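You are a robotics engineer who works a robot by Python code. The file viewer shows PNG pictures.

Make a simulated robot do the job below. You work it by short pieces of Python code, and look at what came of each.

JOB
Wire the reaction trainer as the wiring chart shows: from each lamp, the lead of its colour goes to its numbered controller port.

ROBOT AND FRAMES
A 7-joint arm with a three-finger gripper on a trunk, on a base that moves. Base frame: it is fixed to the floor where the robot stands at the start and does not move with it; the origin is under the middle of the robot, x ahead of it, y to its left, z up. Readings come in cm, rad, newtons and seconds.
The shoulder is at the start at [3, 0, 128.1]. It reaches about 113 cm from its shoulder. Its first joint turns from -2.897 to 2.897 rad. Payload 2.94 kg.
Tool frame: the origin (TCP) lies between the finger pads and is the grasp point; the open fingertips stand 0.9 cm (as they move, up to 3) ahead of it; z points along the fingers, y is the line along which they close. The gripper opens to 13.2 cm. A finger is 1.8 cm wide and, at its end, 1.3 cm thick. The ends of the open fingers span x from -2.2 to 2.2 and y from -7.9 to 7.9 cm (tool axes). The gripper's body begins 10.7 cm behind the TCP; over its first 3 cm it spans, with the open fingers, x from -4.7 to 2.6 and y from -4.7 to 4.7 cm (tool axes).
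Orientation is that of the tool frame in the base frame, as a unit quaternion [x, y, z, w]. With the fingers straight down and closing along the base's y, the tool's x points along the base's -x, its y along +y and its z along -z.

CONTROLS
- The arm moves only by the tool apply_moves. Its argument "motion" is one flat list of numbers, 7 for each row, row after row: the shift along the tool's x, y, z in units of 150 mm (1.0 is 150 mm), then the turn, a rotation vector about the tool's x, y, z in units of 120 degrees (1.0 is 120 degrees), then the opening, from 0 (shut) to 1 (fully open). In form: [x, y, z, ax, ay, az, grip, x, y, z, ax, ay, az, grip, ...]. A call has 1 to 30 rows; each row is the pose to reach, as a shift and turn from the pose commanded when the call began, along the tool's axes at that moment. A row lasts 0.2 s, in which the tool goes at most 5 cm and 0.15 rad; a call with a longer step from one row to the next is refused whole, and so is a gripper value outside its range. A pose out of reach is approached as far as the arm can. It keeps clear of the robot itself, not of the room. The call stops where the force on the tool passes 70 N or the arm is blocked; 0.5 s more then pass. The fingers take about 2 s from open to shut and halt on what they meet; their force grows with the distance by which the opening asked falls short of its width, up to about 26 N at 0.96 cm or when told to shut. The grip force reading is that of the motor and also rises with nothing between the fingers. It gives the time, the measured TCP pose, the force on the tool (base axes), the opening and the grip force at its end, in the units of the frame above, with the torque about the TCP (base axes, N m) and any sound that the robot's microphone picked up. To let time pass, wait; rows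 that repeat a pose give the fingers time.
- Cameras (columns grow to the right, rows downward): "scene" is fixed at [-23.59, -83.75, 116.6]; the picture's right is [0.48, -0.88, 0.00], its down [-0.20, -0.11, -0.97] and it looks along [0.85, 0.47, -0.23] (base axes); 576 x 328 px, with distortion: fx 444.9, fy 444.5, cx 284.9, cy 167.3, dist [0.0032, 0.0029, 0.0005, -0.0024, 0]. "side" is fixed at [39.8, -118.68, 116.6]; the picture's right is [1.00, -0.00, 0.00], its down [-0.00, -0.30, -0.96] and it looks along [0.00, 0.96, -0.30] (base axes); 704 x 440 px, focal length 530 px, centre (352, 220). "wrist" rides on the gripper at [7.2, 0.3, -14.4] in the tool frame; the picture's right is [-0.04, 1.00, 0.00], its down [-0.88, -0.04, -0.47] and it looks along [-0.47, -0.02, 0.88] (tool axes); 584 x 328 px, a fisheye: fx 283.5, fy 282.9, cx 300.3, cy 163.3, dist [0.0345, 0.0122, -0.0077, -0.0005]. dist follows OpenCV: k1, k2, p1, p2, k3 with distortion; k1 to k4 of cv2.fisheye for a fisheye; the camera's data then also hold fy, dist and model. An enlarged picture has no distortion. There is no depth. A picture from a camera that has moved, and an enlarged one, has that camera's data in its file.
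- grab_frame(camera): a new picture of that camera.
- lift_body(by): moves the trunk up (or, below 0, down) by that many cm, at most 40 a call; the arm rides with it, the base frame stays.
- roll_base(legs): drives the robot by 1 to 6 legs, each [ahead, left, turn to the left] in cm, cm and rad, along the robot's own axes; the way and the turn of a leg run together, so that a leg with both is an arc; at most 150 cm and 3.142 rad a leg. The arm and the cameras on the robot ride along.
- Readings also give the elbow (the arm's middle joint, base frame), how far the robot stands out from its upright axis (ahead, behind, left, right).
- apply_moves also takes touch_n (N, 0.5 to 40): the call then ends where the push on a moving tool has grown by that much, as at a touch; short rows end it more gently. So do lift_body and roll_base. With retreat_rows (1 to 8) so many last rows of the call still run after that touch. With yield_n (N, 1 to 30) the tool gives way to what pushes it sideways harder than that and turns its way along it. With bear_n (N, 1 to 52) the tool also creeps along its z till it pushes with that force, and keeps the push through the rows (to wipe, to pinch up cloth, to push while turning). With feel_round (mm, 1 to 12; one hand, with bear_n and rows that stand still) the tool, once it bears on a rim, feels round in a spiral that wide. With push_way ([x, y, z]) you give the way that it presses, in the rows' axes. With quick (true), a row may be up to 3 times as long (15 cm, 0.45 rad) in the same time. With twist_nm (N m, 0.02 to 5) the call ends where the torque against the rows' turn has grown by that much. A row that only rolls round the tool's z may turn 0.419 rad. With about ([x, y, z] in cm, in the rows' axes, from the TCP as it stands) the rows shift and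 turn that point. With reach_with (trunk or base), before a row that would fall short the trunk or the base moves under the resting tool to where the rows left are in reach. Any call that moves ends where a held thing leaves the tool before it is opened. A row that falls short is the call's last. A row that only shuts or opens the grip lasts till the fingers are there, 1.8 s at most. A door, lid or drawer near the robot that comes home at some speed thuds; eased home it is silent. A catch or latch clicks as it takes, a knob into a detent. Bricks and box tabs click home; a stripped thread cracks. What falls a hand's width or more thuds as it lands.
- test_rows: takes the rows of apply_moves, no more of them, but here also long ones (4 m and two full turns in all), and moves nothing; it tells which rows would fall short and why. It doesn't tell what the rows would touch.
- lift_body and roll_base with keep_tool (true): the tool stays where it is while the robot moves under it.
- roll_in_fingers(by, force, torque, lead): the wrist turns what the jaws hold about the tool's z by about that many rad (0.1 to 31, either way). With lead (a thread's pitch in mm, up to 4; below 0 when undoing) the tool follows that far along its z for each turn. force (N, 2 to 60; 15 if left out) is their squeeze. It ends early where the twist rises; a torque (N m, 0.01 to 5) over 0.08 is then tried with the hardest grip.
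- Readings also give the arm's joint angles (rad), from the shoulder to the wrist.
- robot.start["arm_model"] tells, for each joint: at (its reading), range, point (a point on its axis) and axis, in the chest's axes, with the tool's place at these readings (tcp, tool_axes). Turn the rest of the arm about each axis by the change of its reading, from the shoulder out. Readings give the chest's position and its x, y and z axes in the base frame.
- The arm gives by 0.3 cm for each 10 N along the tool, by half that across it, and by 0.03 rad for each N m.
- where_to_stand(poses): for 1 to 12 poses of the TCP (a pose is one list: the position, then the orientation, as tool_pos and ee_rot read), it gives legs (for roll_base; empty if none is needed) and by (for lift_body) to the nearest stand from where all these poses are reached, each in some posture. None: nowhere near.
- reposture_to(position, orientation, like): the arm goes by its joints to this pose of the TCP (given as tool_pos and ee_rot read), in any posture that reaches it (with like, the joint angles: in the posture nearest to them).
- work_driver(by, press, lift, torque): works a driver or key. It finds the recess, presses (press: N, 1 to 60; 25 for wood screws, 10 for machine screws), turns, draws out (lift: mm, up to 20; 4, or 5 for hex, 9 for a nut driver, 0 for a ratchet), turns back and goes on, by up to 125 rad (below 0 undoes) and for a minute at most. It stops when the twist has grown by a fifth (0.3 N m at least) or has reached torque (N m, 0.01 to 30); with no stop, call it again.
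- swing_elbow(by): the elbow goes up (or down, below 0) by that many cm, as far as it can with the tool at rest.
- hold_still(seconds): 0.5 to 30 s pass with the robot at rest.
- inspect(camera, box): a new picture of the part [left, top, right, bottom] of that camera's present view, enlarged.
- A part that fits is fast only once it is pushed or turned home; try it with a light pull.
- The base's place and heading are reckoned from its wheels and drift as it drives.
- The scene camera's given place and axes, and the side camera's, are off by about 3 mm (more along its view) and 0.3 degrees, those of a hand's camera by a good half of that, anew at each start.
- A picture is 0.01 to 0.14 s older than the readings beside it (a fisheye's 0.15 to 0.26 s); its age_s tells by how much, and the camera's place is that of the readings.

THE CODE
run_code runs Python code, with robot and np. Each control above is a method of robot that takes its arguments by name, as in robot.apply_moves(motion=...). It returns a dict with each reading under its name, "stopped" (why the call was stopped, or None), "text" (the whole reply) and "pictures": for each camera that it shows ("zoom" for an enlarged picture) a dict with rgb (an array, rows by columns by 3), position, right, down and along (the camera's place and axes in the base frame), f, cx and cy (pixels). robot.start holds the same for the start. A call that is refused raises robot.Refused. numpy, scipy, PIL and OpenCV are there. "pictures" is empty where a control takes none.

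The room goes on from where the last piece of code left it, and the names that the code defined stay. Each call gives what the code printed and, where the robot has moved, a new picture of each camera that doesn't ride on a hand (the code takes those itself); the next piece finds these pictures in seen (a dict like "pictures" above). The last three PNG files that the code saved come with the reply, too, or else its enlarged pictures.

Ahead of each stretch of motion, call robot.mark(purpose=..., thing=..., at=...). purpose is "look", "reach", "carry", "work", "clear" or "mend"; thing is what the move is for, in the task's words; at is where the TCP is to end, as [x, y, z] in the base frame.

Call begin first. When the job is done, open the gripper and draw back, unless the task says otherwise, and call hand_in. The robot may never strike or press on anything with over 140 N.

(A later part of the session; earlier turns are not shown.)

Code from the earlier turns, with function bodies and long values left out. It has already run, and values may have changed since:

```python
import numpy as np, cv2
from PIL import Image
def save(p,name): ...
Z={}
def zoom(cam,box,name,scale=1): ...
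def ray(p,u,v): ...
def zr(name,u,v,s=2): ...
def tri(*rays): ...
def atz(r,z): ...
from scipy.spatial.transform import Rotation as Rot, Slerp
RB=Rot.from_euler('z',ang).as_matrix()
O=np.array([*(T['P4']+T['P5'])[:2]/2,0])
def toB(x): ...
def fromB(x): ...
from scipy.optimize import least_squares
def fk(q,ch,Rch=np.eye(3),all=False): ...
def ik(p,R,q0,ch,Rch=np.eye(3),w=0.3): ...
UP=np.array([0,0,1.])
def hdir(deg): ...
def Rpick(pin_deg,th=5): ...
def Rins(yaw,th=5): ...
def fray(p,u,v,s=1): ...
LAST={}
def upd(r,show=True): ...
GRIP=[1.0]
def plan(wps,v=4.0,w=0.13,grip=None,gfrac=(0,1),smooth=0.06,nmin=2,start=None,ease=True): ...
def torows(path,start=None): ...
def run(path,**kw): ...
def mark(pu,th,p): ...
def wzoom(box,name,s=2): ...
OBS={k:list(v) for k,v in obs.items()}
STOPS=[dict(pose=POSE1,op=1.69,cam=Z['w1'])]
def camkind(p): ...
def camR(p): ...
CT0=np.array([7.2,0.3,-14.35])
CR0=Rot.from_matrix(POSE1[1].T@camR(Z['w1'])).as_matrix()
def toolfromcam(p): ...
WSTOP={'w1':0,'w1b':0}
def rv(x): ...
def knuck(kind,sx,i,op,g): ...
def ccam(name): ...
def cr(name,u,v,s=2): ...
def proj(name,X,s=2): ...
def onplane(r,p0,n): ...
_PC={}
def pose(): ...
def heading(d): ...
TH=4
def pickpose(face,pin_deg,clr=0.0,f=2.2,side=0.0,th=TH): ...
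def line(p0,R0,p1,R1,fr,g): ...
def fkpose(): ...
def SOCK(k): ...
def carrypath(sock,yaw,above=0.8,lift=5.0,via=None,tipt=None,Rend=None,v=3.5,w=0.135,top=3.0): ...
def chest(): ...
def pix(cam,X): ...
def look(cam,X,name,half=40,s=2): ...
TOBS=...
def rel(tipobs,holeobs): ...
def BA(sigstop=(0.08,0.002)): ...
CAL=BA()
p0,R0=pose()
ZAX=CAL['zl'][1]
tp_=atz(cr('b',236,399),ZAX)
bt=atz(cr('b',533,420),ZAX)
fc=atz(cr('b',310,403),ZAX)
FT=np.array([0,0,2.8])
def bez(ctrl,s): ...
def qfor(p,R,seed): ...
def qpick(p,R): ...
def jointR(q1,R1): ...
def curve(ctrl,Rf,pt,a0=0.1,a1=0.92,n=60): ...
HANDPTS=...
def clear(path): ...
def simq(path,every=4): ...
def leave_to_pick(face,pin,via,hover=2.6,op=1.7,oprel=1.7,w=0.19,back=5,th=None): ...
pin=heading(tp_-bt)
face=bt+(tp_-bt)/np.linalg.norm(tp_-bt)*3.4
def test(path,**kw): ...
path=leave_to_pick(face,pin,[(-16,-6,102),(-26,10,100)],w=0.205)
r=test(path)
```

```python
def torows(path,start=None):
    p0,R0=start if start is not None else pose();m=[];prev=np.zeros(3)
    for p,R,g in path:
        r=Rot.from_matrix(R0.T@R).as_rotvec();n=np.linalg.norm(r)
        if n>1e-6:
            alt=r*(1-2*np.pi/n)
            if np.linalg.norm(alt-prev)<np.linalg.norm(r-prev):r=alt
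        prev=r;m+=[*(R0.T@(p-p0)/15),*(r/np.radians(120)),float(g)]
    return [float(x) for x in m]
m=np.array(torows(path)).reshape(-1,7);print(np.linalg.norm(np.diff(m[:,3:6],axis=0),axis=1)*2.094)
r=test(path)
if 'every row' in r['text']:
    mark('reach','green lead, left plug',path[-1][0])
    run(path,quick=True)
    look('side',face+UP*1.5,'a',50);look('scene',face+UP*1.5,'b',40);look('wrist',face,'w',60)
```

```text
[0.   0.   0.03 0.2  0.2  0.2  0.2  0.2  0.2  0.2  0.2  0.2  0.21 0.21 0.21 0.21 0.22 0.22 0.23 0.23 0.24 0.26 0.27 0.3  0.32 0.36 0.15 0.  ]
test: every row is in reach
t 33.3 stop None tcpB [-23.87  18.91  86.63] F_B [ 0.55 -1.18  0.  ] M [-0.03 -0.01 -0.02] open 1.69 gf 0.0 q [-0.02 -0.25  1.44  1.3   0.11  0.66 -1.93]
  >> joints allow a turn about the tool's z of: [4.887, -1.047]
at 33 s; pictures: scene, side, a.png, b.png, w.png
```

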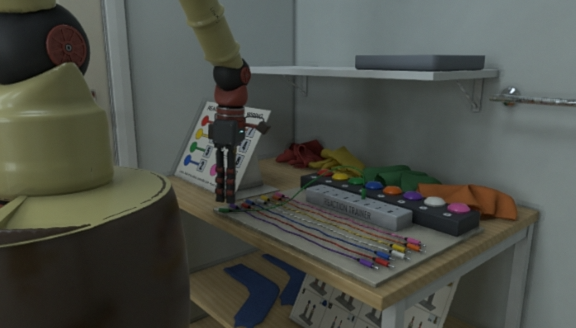

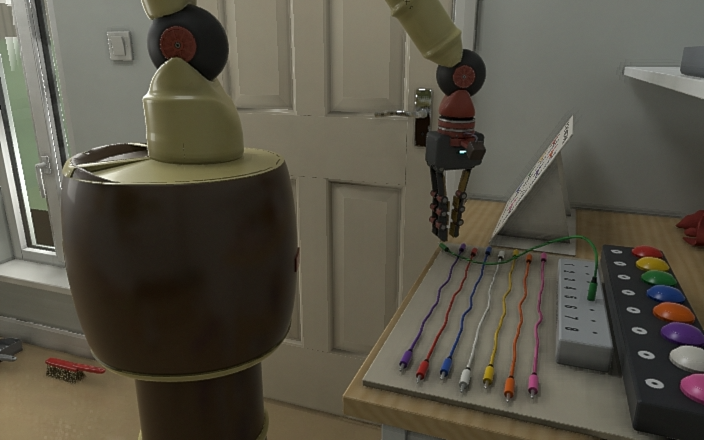

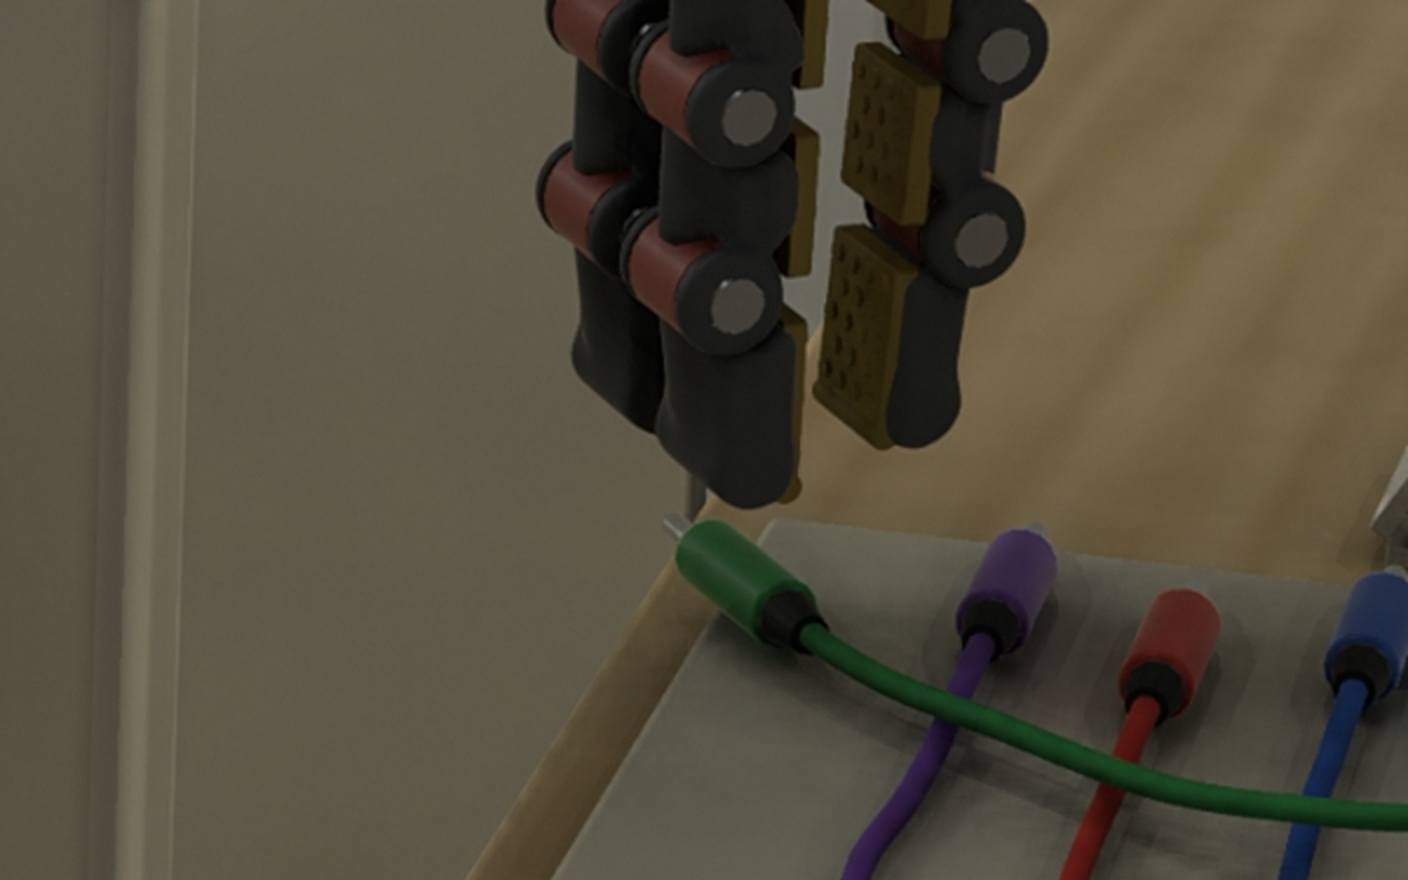

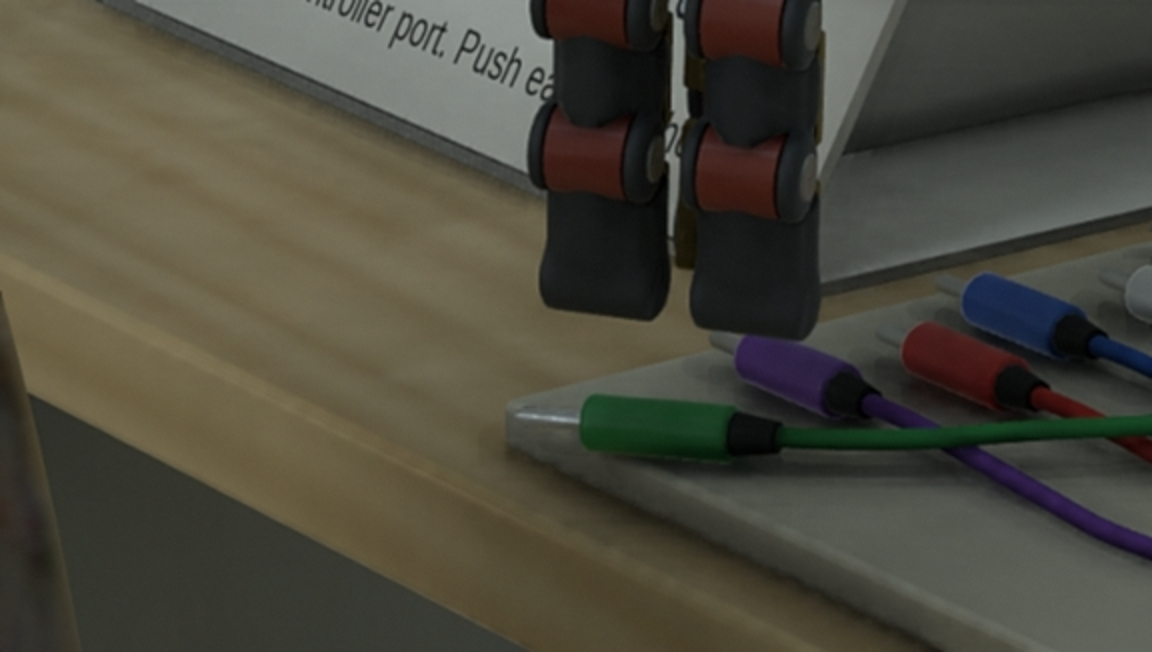

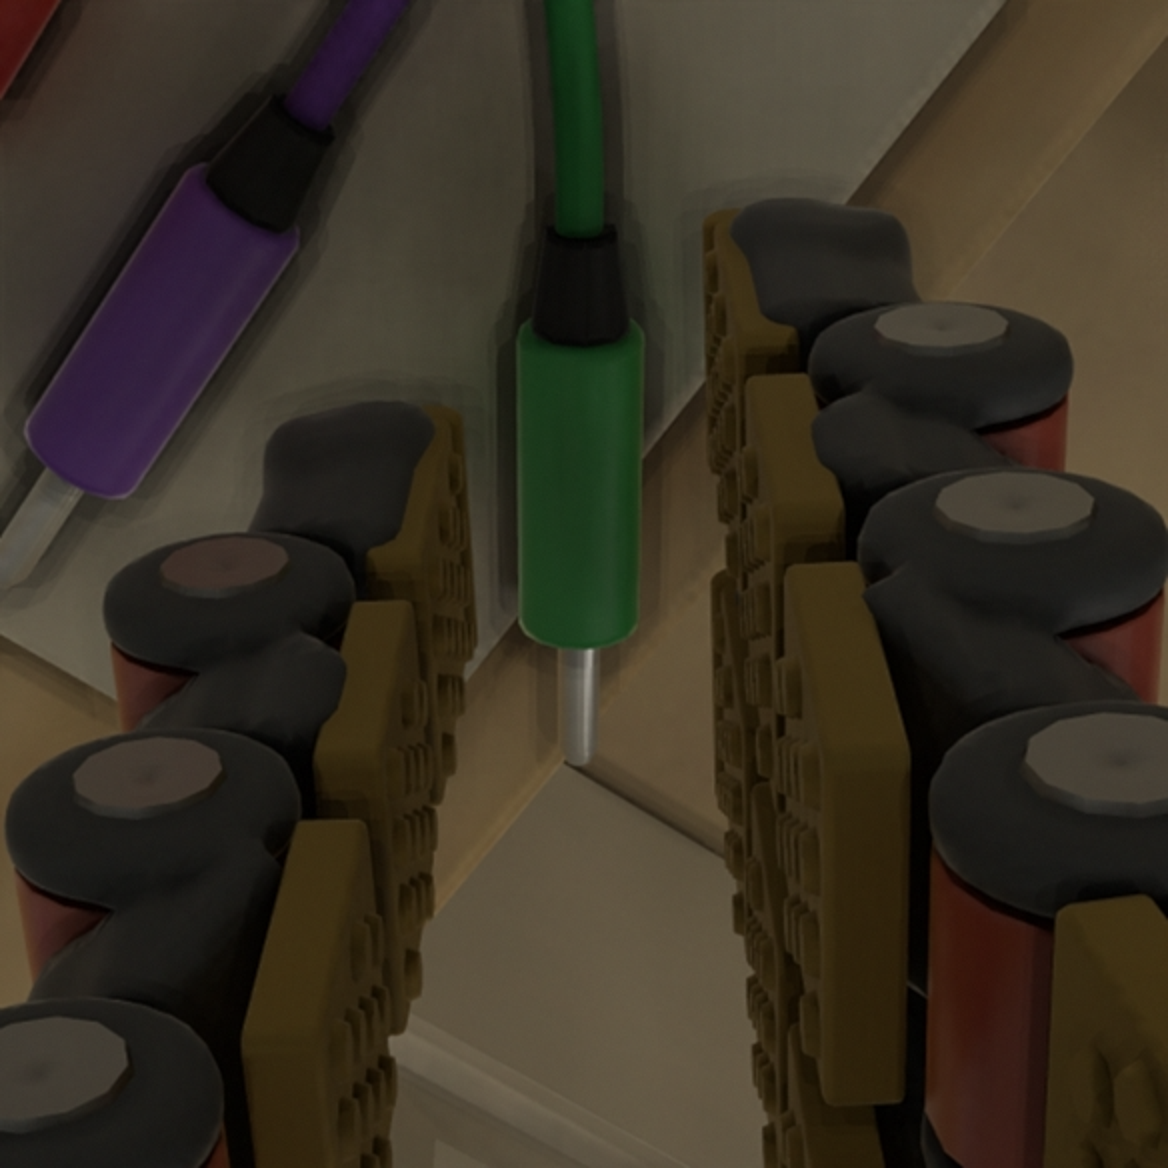

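```python
Z['a4']=Z['a'];Z['b4']=Z['b'];Z['w4']=Z['w']
STOPS.append(dict(op=1.69,cam=Z['w4'],read=np.array(LAST['tool_pos'])));WSTOP['w4']=3
TOBS+=[('a4',3,('F',1,0),738,306),('a4',3,('F',1,1),749,117),('a4',3,('T',1,0),981,240),('a4',3,('T',1,1),1003,55),('b4',3,('F',1,0),808,176),('w4',3,('F',1,0),941,325),('w4',3,('F',1,1),1014,505),('w4',3,('T',1,0),223,563),('w4',3,('T',1,1),148,774)]
OBS['gb']=[('a4',810,634),('b4',780,437),('w4',579,231)];OBS['gt']=[('a4',673,522),('b4',521,420),('w4',580,752)]
OBS['fb_purple']+=[('w4',309,115),('a4',983,641),('b4',868,403)]
CAL=BA();ZAX=CAL['zl'][1];ZMAT=ZAX-0.5
gb,gt=CAL['pts']['gb'],CAL['pts']['gt'];print(toB(gb),toB(gt),np.linalg.norm(gb-gt),heading(gt-gb),'tool',toB(CAL['tp'][3][0]),toB(pose()[0]))
for k in ['P1','P5','P8','L_red','L_pink','nf_green','nf_purple','fb_purple','matFR']:print(k,toB(CAL['pts'][k]))
pt,Rt=CAL['tp'][1];print('first grasp: face in tool',Rt.T@(CAL['pts']['nf_green']-pt),'tcp over axis',pt[2]-ZAX)
t,h=rel([('a3',710,545),('w3',601,505)],[('a3',688,608),('w3',594,574)])
pt,Rt=CAL['tp'][2];print('tip in tool',Rt.T@(t-pt),toB(pt))
```

```text
gb a4 [ 4.04 -0.05]
('F', 1, 0) b3 [3.63 0.56]
scene [-0.1724 -0.3542 -0.1364 -0.0044  0.0042  0.0005]
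side [ 0.1265  0.3454  0.007  -0.0025  0.0007 -0.0002]
wrist [ 0.0823  0.0646 -0.1297 -0.001   0.0034 -0.0036]
odo [-0.135  -0.0258 -0.0009]
g [ 1.0135  1.2486  1.3059  1.3718 -0.1424 -2.7353 -5.3157]
g2 [ 1.0135  1.1929  1.2554  1.3098 -0.2419 -2.8248 -5.4212]
st [[-0.0754 -0.0204  0.1205 -0.0017 -0.0001 -0.    ]
 [-0.0381  0.0972 -0.0212  0.0002 -0.      0.0002]
 [ 0.1782  0.16   -0.0266 -0.0014 -0.0017 -0.001 ]
 [ 0.1101  0.0715 -0.1068 -0.0005  0.0008 -0.0001]]
zl [84.5724 81.438 ]
rms 0.47511808170648484
[-23.25  17.96  81.42] [-25.92  21.76  81.37] 4.655096284155564 125.11539118871409 tool [-23.85  18.72  86.67] [-23.93  18.62  86.78]
P1 [-0.14 10.16 84.57]
P5 [-0.19 -2.58 84.57]
P8 [ -0.21 -12.18  84.57]
L_red [ 4.97 19.21 84.57]
L_pink [  4.87 -21.26  84.57]
nf_green [-23.69 -23.7   81.44]
nf_purple [-21.23 -22.11  81.44]
fb_purple [-21.09  18.38  81.44]
matFR [-25.1  -25.82  80.81]
first grasp: face in tool [-2.17  0.12  2.63] tcp over axis 2.476977348161583
tip [-0.12 -2.82 85.42] [0.06 0.06] hole [-0.24 -2.74 84.59] [0.06 0.06] hole-tip [-0.12  0.08 -0.83]
tip in tool [-3.37  0.18  2.62] [-2.47 -3.16 88.97]
at 33 s; pictures: none, as the robot has not moved
```

```python
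TIP=2.82;TIPT=np.array([-3.39,0.12,2.62])
def setpose(p,R=None):
    pose();_PC['v']=(np.array(p),_PC['v'][1] if R is None else R)
def grasp(face,pin,thing,side=0.0,deep=0.04,close=True,touch=6,f=2.22,th=None):
    p0,R0=pose();pg,Rg=pickpose(face,pin,clr=-deep,f=f,side=side+YOFF,th=TH if th is None else th);g=GRIP[0];H=p0[2]-pg[2]
    n=max(2,int(np.ceil((H-1.2)/0.48)))
    path=[(p0+np.r_[(pg-p0)[:2]*min(1,(i+1)/n*1.3),-(H-1.2)*(i+1)/n],Slerp([0,1],Rot.from_matrix([R0,Rg]))(min(1,(i+1)/n*1.3)).as_matrix(),g) for i in range(n)]
    path+=[(pg+UP*h,Rg,g) for h in(.8,.5,.28,.12,0)]
    if close:path+=[(pg,Rg,g),(pg,Rg,0.),(pg,Rg,0.)]
    mark('reach',thing,pg);r=run(path,touch_n=touch)
    if r['stopped']:GRIP[0]=g
    return r
YOFF=-0.1
setpose(*CAL['tp'][3]);a=(gt-gb)/np.linalg.norm(gt-gb);face=gb+3.38*a
grasp(face,heading(a),'green lead, left plug')
look('scene',face+UP*1,'b',30,1.5);look('wrist',face-1.3*a,'w',42,1.5);
```

```text
t 37.3 stop None tcpB [-23.76  19.05  84.01] F_B [0.03 0.76 1.8 ] M [ 0.06  0.04 -0.02] open 0.97 gf 26.3 q [-0.02 -0.18  1.46  1.27  0.13  0.61 -1.92]
  >> mean force: [0.11, 0.29, 0.82]
  >> joints allow a turn about the tool's z of: [4.887, -1.047]
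at 37 s; pictures: scene, side, b.png, w.png
```

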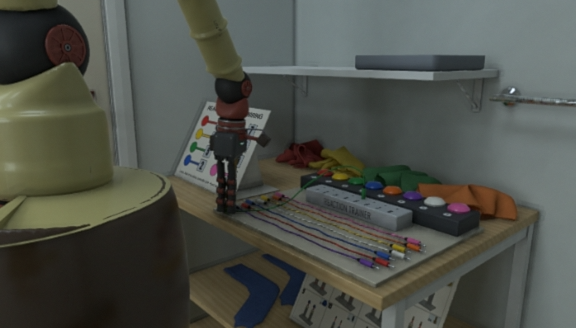

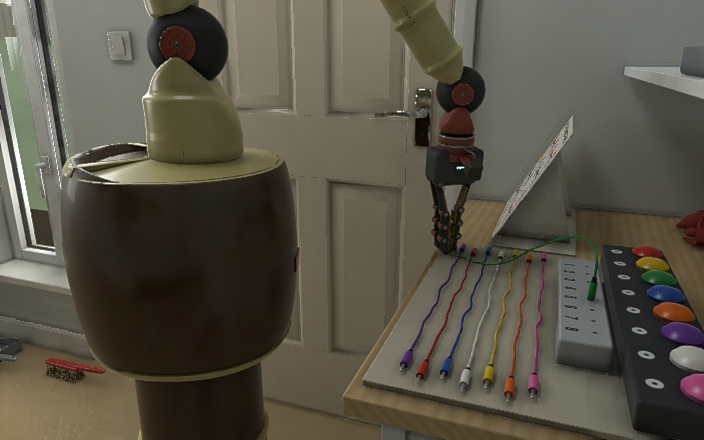

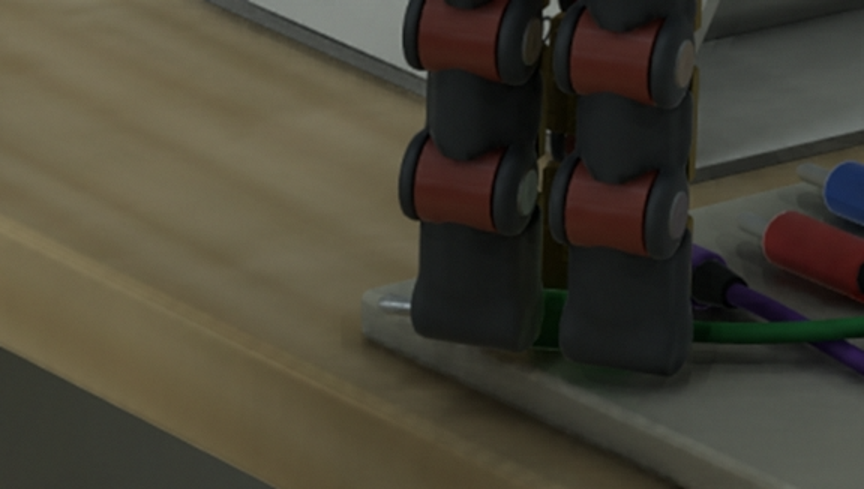

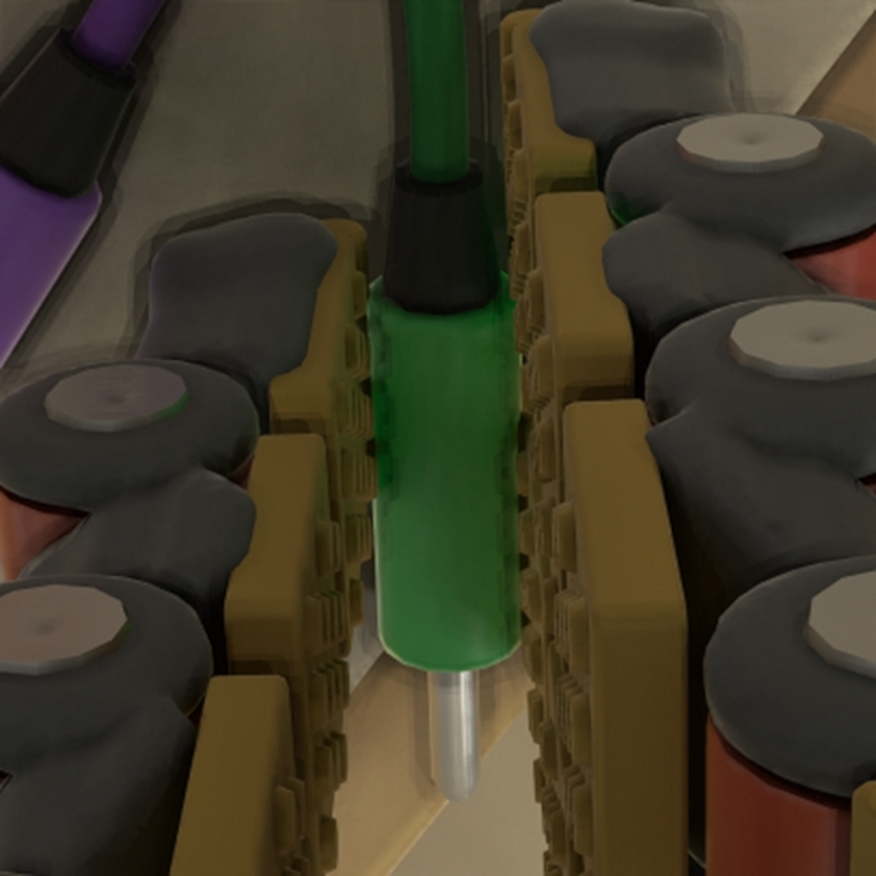

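```python
def intool(name,u,v,s=2,z=2.62):
    p=Z[name];d=CR0@rv(CAL['wrist'][3:])@np.array([((u+.5)/s-.5-p['cx'])/p['f'],((v+.5)/s-.5-p['cy'])/p['f'],1]);o=CT0+CAL['wrist'][:3];return o+d*(z-o[2])/d[2]
print('tip now',intool('w',457,783,1.5),'first',intool('w3',601,505))
def qins(p,R,sg):
    ch,_=chest();arm=heading(p-26.7*R[:,2]-ch)
    return qfor(p,R,[np.radians(20.6-arm),.35,1.47,1.2,2.6*sg,1.38,0.05*sg])
def carrypath(sock,yaw,above=0.9,lift=5.0,via=None,tipt=None,v=3.5,w=0.125,top=3.0,Rf=None,a0=0.06,a1=0.92,th=None):
    tipt=TIPT if tipt is None else tipt
    p0,R0=pose();R1=Rins(yaw,TH if th is None else th);t0=p0+R0@tipt;t1=sock+UP*above
    sl=Slerp([0,1],Rot.from_matrix([R0,R1]))
    wps=curve([t0,t0+UP*lift*1.6]+[fromB(x) for x in (via or [])]+[t1+UP*top*1.6,t1],Rf or (lambda a:sl(a).as_matrix()),tipt,a0,a1)
    return plan(wps,v=v,w=w,smooth=0.01)
def hoverlook(k):
    X=SOCK(k);look('side',X+UP*1.5,'a',50,1.5);look('wrist',X+UP*0.8,'w',45,1.5)
path=carrypath(SOCK('L_green'),-9)
clear(path);simq(path);r=test(path)
if 'every row' in r['text']:
    mark('carry','green lead to green lamp',path[-1][0]);run(path);hoverlook('L_green')
```

```text
tip now [-3.27 -0.02  2.62] first [-3.36  0.01  2.62]
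rows 17 clearance floor 1.0 chart 7.9 shelf 20.4
0 ftip [-23.77  18.99  82.28] [-0.   -0.2   1.45  1.27  0.13  0.63 -1.93] 0.0
4 ftip [-16.45  16.2   87.92] [-0.09 -0.39  1.54  1.27 -0.49  0.55 -1.51] 0.0
8 ftip [-7.91 12.96 90.59] [-0.11 -0.41  1.66  1.23 -1.46  0.54 -0.8 ] 0.0
12 ftip [ 0.12  9.86 91.3 ] [-0.03 -0.12  1.66  1.16 -2.32  0.88 -0.24] 0.0
16 ftip [ 5.38  7.73 88.84] [ 0.09  0.25  1.65  0.9  -2.68  1.2  -0.14] 0.0
test: every row is in reach
t 41.2 stop None tcpB [ 2.6   8.02 89.07] F_B [0.94 0.35 0.9 ] M [ 0.01  0.06 -0.02] open 0.97 gf 25.9 q [ 0.08  0.3   1.52  1.04 -2.67  1.25 -0.13]
  >> joints allow a turn about the tool's z of: [3.142, -2.967]
at 41 s; pictures: scene, side, a.png, w.png
```

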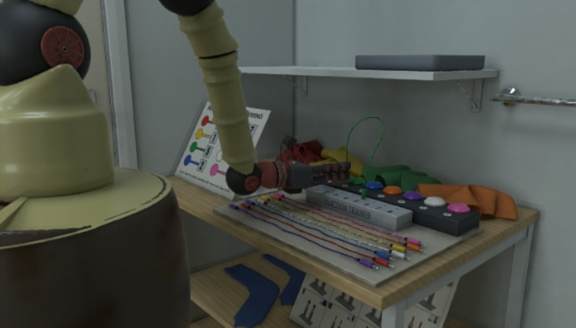

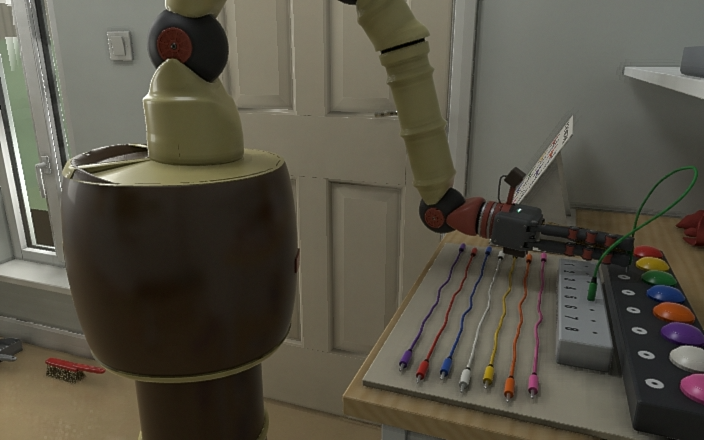

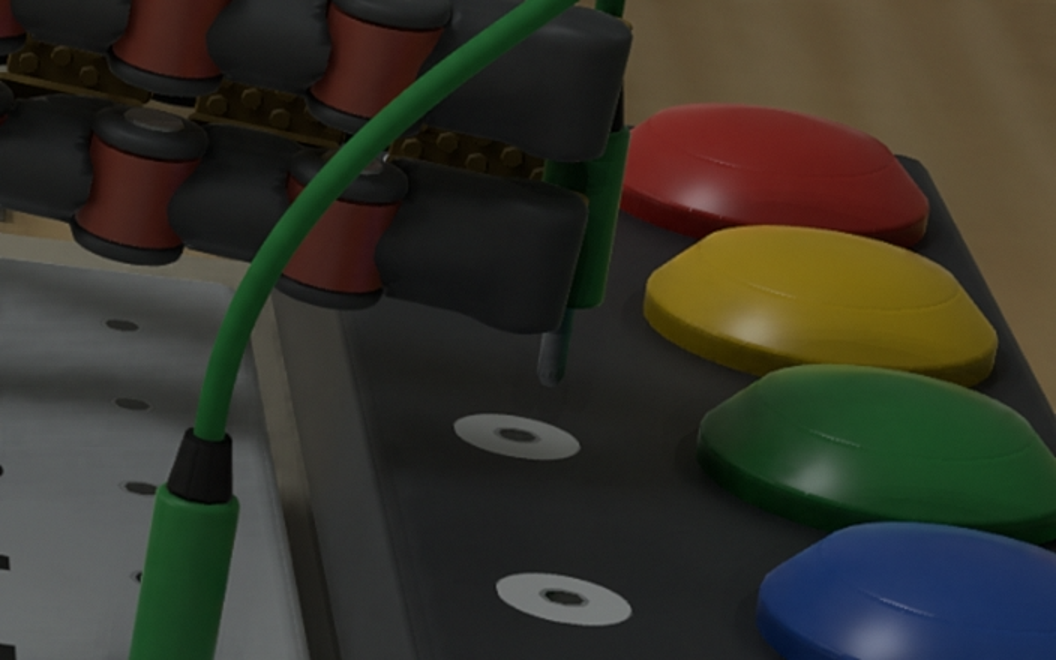

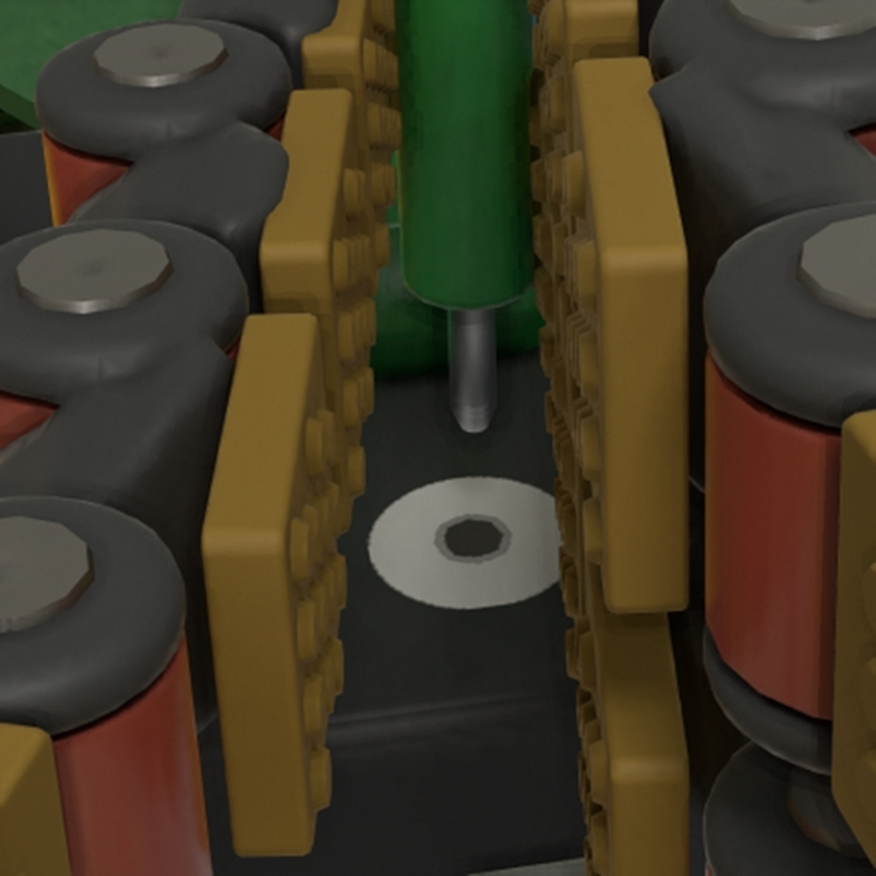

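```python
def insert(t,h,thing,extra=0.45,pull=0.6,touch=26):
    p0,R0=pose();d=h-t;lat=np.r_[d[:2],0];H=-d[2];D=H+1.3+extra
    print('tip in tool',R0.T@(t-p0),'D',round(D,2))
    pre=max(H-0.35,0.1);zs=[pre*0.5,pre]+list(np.arange(pre+0.17,D-0.05,0.2))+[D,D]
    path=[(p0+lat*min(1,dz/pre*1.2)-UP*dz,R0,0.0) for dz in zs]
    if pull:path+=[(p0+lat-UP*(D-u),R0,0.0) for u in(pull*.5,pull*.85,pull,pull,pull)]
    mark('work',thing,path[-1][0]);r=run(path,touch_n=touch);print('went',RB.T@(pose()[0]-p0),'home at',round(-H-1.3,2));return r
t,h=rel([('a',551,372,1.5),('w',473,413,1.5)],[('a',517,435,1.5),('w',473,538,1.5)])
insert(t,h,'green plug into green lamp socket')
hoverlook('L_green')
```

```text
tip [ 5.16  7.48 85.57] [0.1 0.1] hole [ 4.89  7.55 84.56] [0.07 0.07] hole-tip [-0.27  0.07 -1.01]
tip in tool [-3.3  -0.07  2.87] D 2.76
t 45.3 stop None tcpB [ 2.39  8.17 86.87] F_B [ 1.94  2.23 -0.1 ] M [ 0.01 -0.08  0.05] open 0.97 gf 26.0 q [ 0.07  0.39  1.5   1.   -2.68  1.28 -0.11]
  >> mean force: [1.24, 1.37, -0.08]
  >> joints allow a turn about the tool's z of: [3.142, -2.967]
  >> heard: snap
went [-0.2   0.07 -2.03] home at -2.31
at 45 s; pictures: scene, side, a.png, w.png
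```

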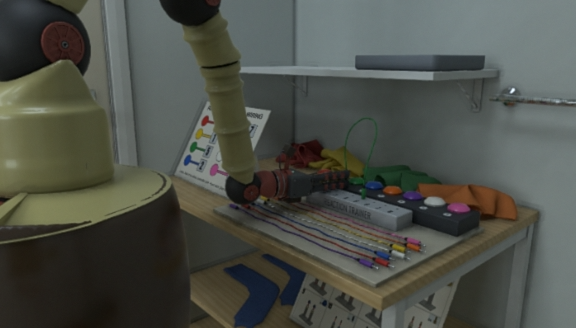

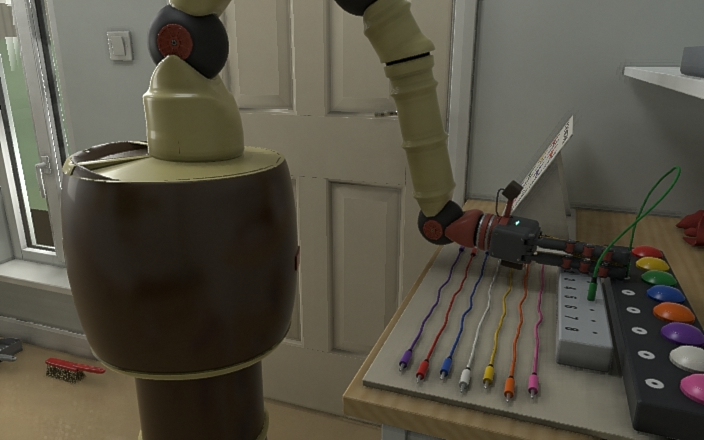

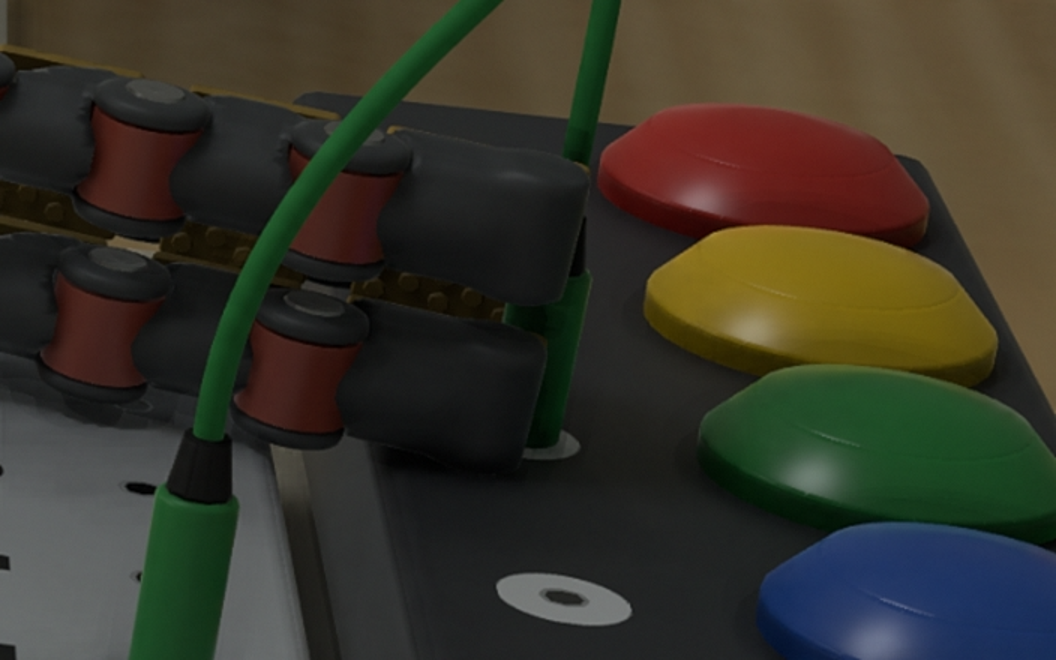

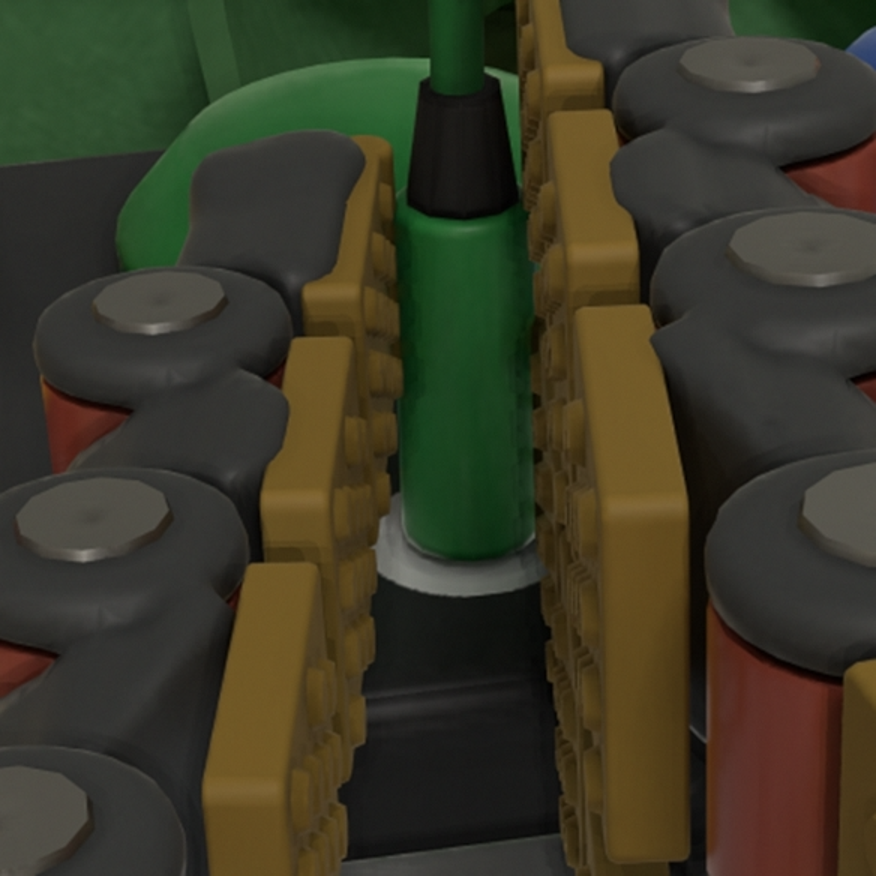

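```python
def pull(thing,d=0.15):
    p0,R0=pose();mark('work','light pull on '+thing,p0+UP*d);return run([(p0+UP*d,R0,0.0)]*3)
pull('green plug')
look('side',SOCK('L_green')+UP*.5,'a',16,1.2);look('side',SOCK('P5')+UP*.5,'b',16,1.2);look('wrist',SOCK('L_green')+UP*.3,'w',20,1.2);
```

```text
t 46.0 stop None tcpB [ 2.39  8.16 86.88] F_B [ 2.1   2.93 -2.4 ] M [ 0.05 -0.01  0.1 ] open 0.97 gf 25.5 q [ 0.08  0.39  1.5   1.01 -2.68  1.28 -0.11]
  >> mean force: [2.94, 1.64, -2.88]
  >> joints allow a turn about the tool's z of: [3.142, -2.967]
at 46 s; pictures: scene, side, a.png, b.png, w.png
```

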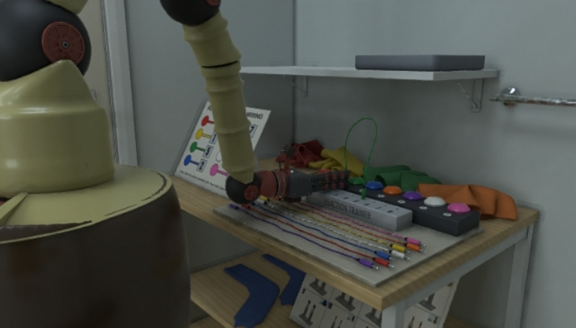

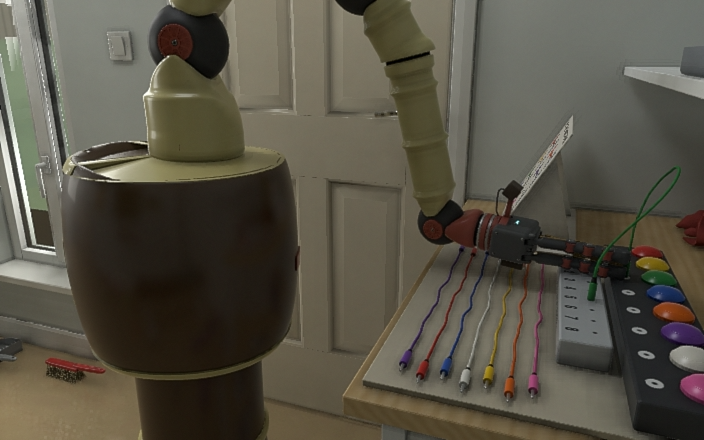

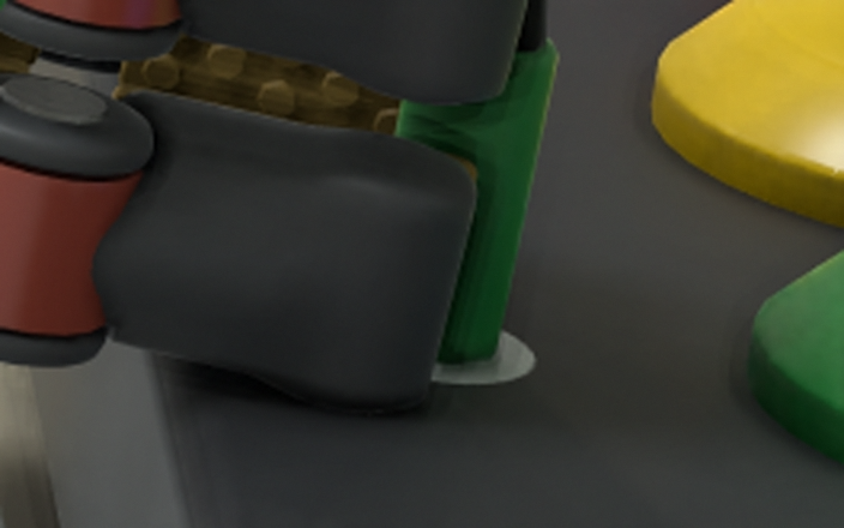

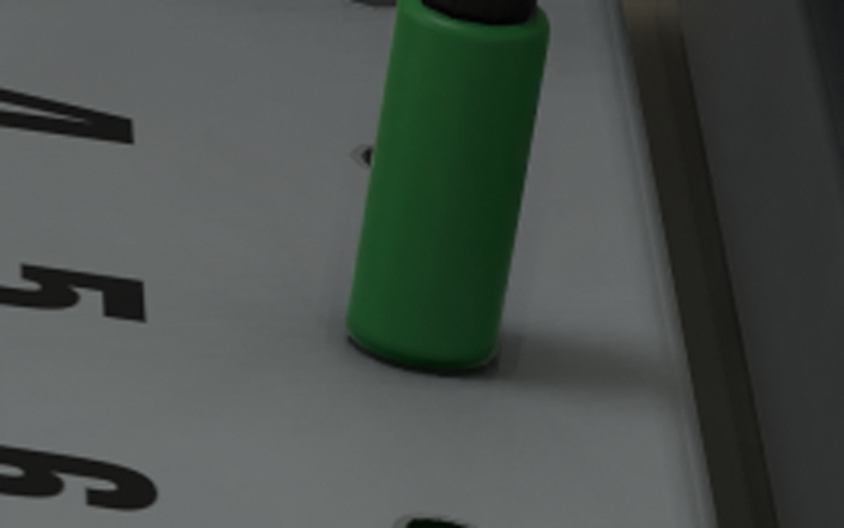

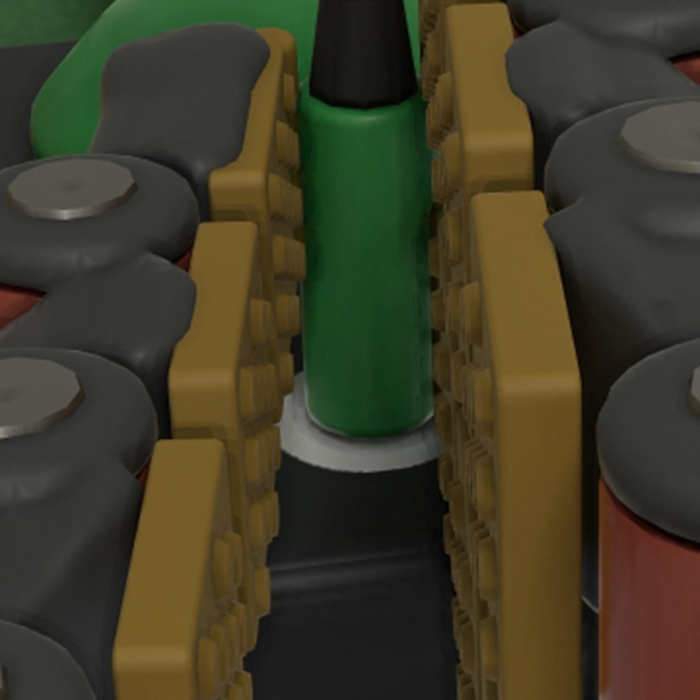

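```python
from PIL import ImageDraw
def sockc(k,cam):
    for a in OBS[k]:
        if camkind(Z[a[0]])==cam:return atz(cr(*a),CAL['zl'][0])
def seat(keys,cam='side',half=20,name='seat'):
    ims=[]
    for k in keys:
        c=sockc(k,cam);look(cam,c+UP*1.7,'tmp',half*1.6,1);p=Z['tmp'];s=1.5
        im=Image.fromarray(np.clip(p['rgb']*1.5,0,255).astype(np.uint8));im=im.resize((int(im.width*s),int(im.height*s)),Image.BICUBIC);d=ImageDraw.Draw(im)
        an=np.linspace(0,2*np.pi,25)
        for hh,rr in((0,.5),(2.6,.5),(3.4,.26)):
            for x,y in proj('tmp',c+np.c_[rr*np.cos(an),rr*np.sin(an),an*0+hh],s):d.ellipse([x-1,y-1,x+1,y+1],fill=(255,0,255))
        u,v=proj('tmp',c+UP*1.7,s)[0];im=im.crop((int(u-130),int(v-220),int(u+130),int(v+220)));ImageDraw.Draw(im).text((5,5),k,fill=(255,255,0));ims.append(im)
    n=min(4,len(ims));W=Image.new('RGB',(260*n,440*((len(ims)+n-1)//n)))
    for i,im in enumerate(ims):W.paste(im,(260*(i%n),440*(i//n)))
    W.save(name+'.png')
    import os;os.remove('tmp.png')
seat(['P5','L_green'])
```

```text
at 46 s; pictures: seat.png
```

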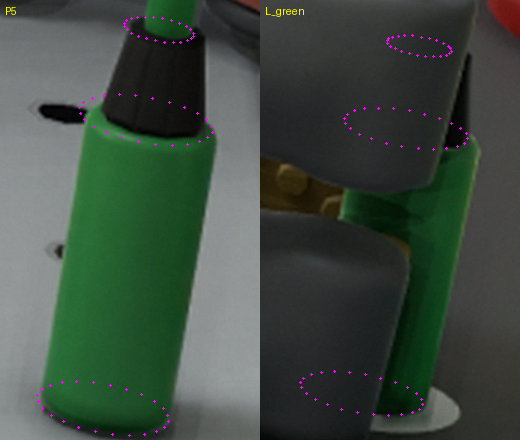

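```python
def farface(c):
    b=CAL['pts']['fb_'+c];return b+hdir(89.7)*3.38
def nearface(c): return CAL['pts']['nf_'+c].copy()
def picklook(face,pin,fixed=('side',)):
    a=hdir(pin)
    if 'side' in fixed:look('side',face-a*2+UP*2.5,'a',52,1.5)
    if 'scene' in fixed:look('scene',face-a*2+UP*2.5,'b',42,1.5)
    look('wrist',face-a*1.0,'w',55,1.5)
face=farface('purple');pin=89.7
path=leave_to_pick(face,pin,[(-14,14,95)],w=0.135,op=1.5,hover=2.2)
clear(path);simq(path);r=test(path)
if 'every row' in r['text']:
    mark('reach','purple lead, left plug',path[-1][0]);run(path);picklook(face,pin)
```

```text
rows 23 clearance floor -0.3 chart 5.0 shelf 23.5
0 ftip [ 5.18  7.53 86.61] [ 0.09  0.39  1.5   1.   -2.69  1.28 -0.11] 0.0
4 ftip [-0.36  9.05 88.94] [-0.09  0.24  1.49  1.17 -2.33  1.26 -0.21] 0.0
8 ftip [-6.39 11.47 90.65] [-0.29  0.24  1.24  1.22 -1.51  1.15 -0.63] 0.0
12 ftip [-11.64  13.97  91.14] [-0.27  0.26  1.03  1.19 -0.88  1.13 -0.97] 0.0
16 ftip [-16.37  16.54  90.26] [-0.14  0.17  0.99  1.25 -0.4   1.01 -1.14] 0.0
20 ftip [-20.39  19.08  86.57] [-0.01 -0.03  1.12  1.43  0.05  0.64 -1.28] 0.0
22 ftip [-21.08  19.58  83.31] [-0.   -0.02  1.18  1.44  0.14  0.53 -1.32] 0.0
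test: every row is in reach
t 52.4 stop None tcpB [-21.04  19.44  86.33] F_B [-1.01 -0.16  0.6 ] M [0.02 0.02 0.01] open 1.66 gf 0.1 q [-0.02  0.01  1.12  1.48  0.12  0.5  -1.3 ]
  >> joints allow a turn about the tool's z of: [4.363, -1.571]
at 52 s; pictures: scene, side, a.png, w.png
```

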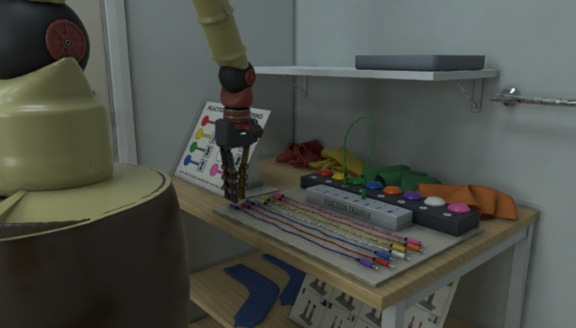

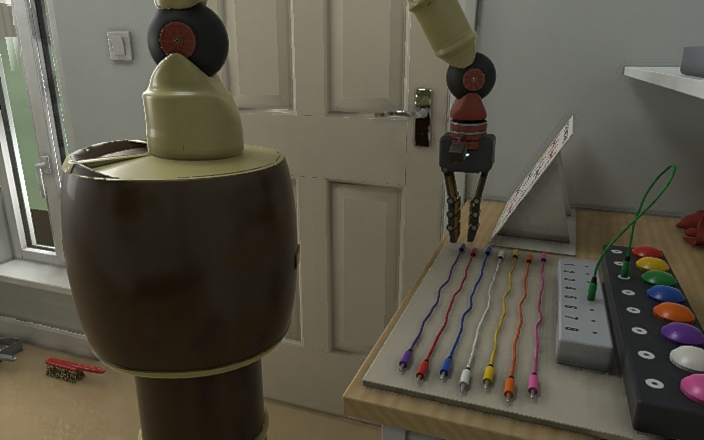

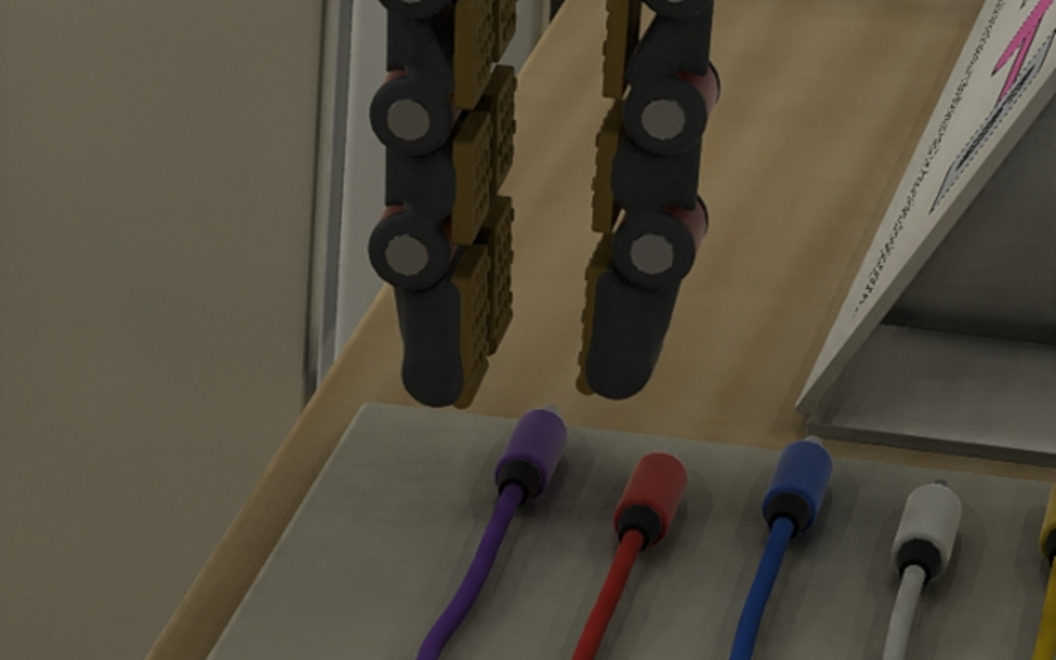

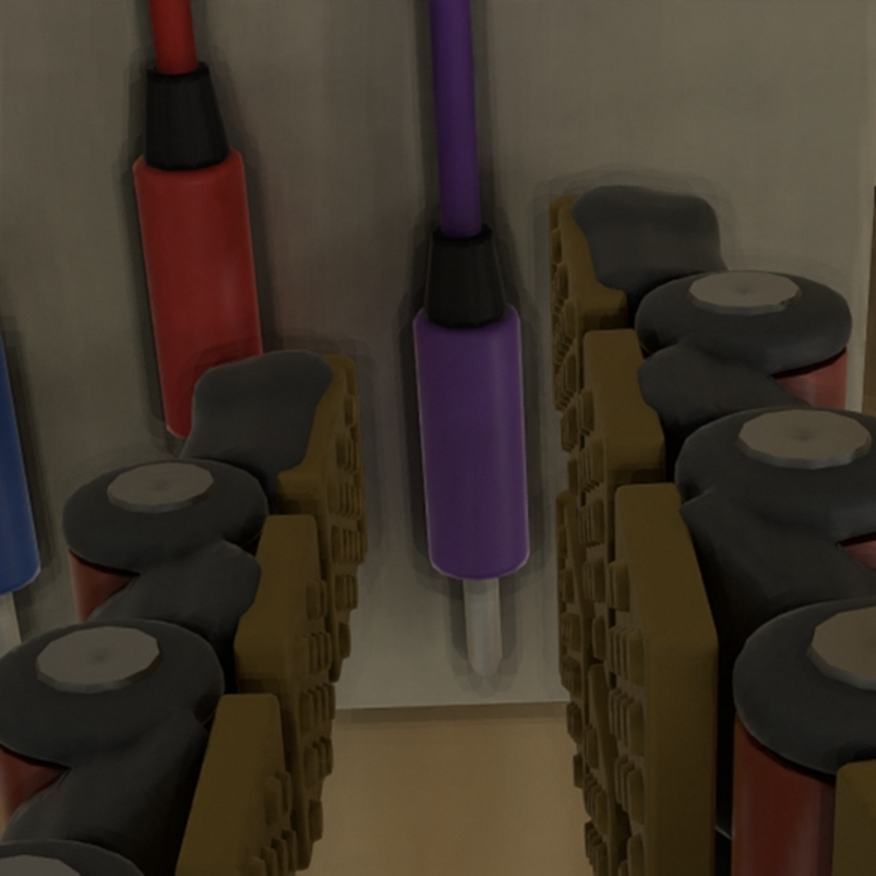

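```python
PL=4.66
def fitpick(boot,tip,caps,s=1.5,flat=True):
    """boot, tip: lists of (pic,u,v); caps: list of (pic,feature,u,v)"""
    wn=[a[0] for a in boot+tip if camkind(Z[a[0]])=='wrist'][0];pc,Rc=toolfromcam(Z[wn]);pm=(pc+np.array(LAST['tool_pos']))/2;op=LAST['opening']
    b0=atz(cr(*[a for a in boot if a[0]==wn][0],s),ZAX);h0=heading(-Rc[:,0])
    def un(x):
        a=hdir(x[9])*np.cos(x[10])+UP*np.sin(x[10]);return pm+x[:3],rv(x[3:6])@Rc,x[6:9],a
    def f(x):
        pt,Rt,b,a=un(x);res=list(x[:3]/0.07)+list(x[3:6]/0.0015)+([(b[2]-ZAX)/0.03,x[10]/0.01] if flat else [(b[2]-ZAX)/1,x[10]/0.3])
        def pr(n,X,u,v):
            p=Z[n];o,R=(pt+Rt@(CT0+CAL['wrist'][:3]),Rt@CR0@rv(CAL['wrist'][3:])) if n==wn else ccam(n)
            q=R.T@(X-o);return [((p['f']*q[0]/q[2]+p['cx']+.5)*s-.5-u)/2.5,((p['f']*q[1]/q[2]+p['cy']+.5)*s-.5-v)/2.5]
        for n,u,v in boot:res+=pr(n,b,u,v)
        for n,u,v in tip:res+=pr(n,b+a*PL,u,v)
        for n,ft,u,v in caps:res+=pr(n,pt+Rt@knuck(*ft,op,CAL['g']),u,v)
        return np.array(res)
    S=least_squares(f,np.r_[np.zeros(6),b0,h0,0],x_scale='jac');pt,Rt,b,a=un(S.x);setpose(pt,Rt);face=b+a*3.38
    print('dp',RB.T@S.x[:3],'face',toB(face),'pin',round(S.x[9],1),'pitch',round(np.degrees(S.x[10]),1),'maxres',np.abs(S.fun).max().round(1));return face,S.x[9]
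def held(u=None,v=None):
    p,R=pose();look('wrist',p+R@np.array([-1.2,0,2.6]),'w',42,1.2)
face,pin=fitpick([('w',461,231),('a',514,491)],[('w',485,660)],[('a',('F',1,0),405,255),('a',('F',1,1),407,120),('a',('T',1,0),652,254),('a',('T',1,1),662,118)])
YOFF=-0.03
grasp(face,pin,'purple lead, left plug',side=0.2,f=2.27)
held()
```

```text
dp [ 0.09 -0.04 -0.09] face [-21.16  21.8   81.41] pin 90.6 pitch -0.4 maxres 1.3
t 55.5 stop None tcpB [-21.48  19.39  83.9 ] F_B [-0.15  0.69 -0.6 ] M [-0.    0.01 -0.03] open 0.99 gf 25.9 q [-0.01  0.05  1.15  1.45  0.15  0.47 -1.34]
  >> mean force: [0.17, 0.14, 0.5]
  >> joints allow a turn about the tool's z of: [4.363, -1.571]
at 55 s; pictures: scene, side, w.png
```

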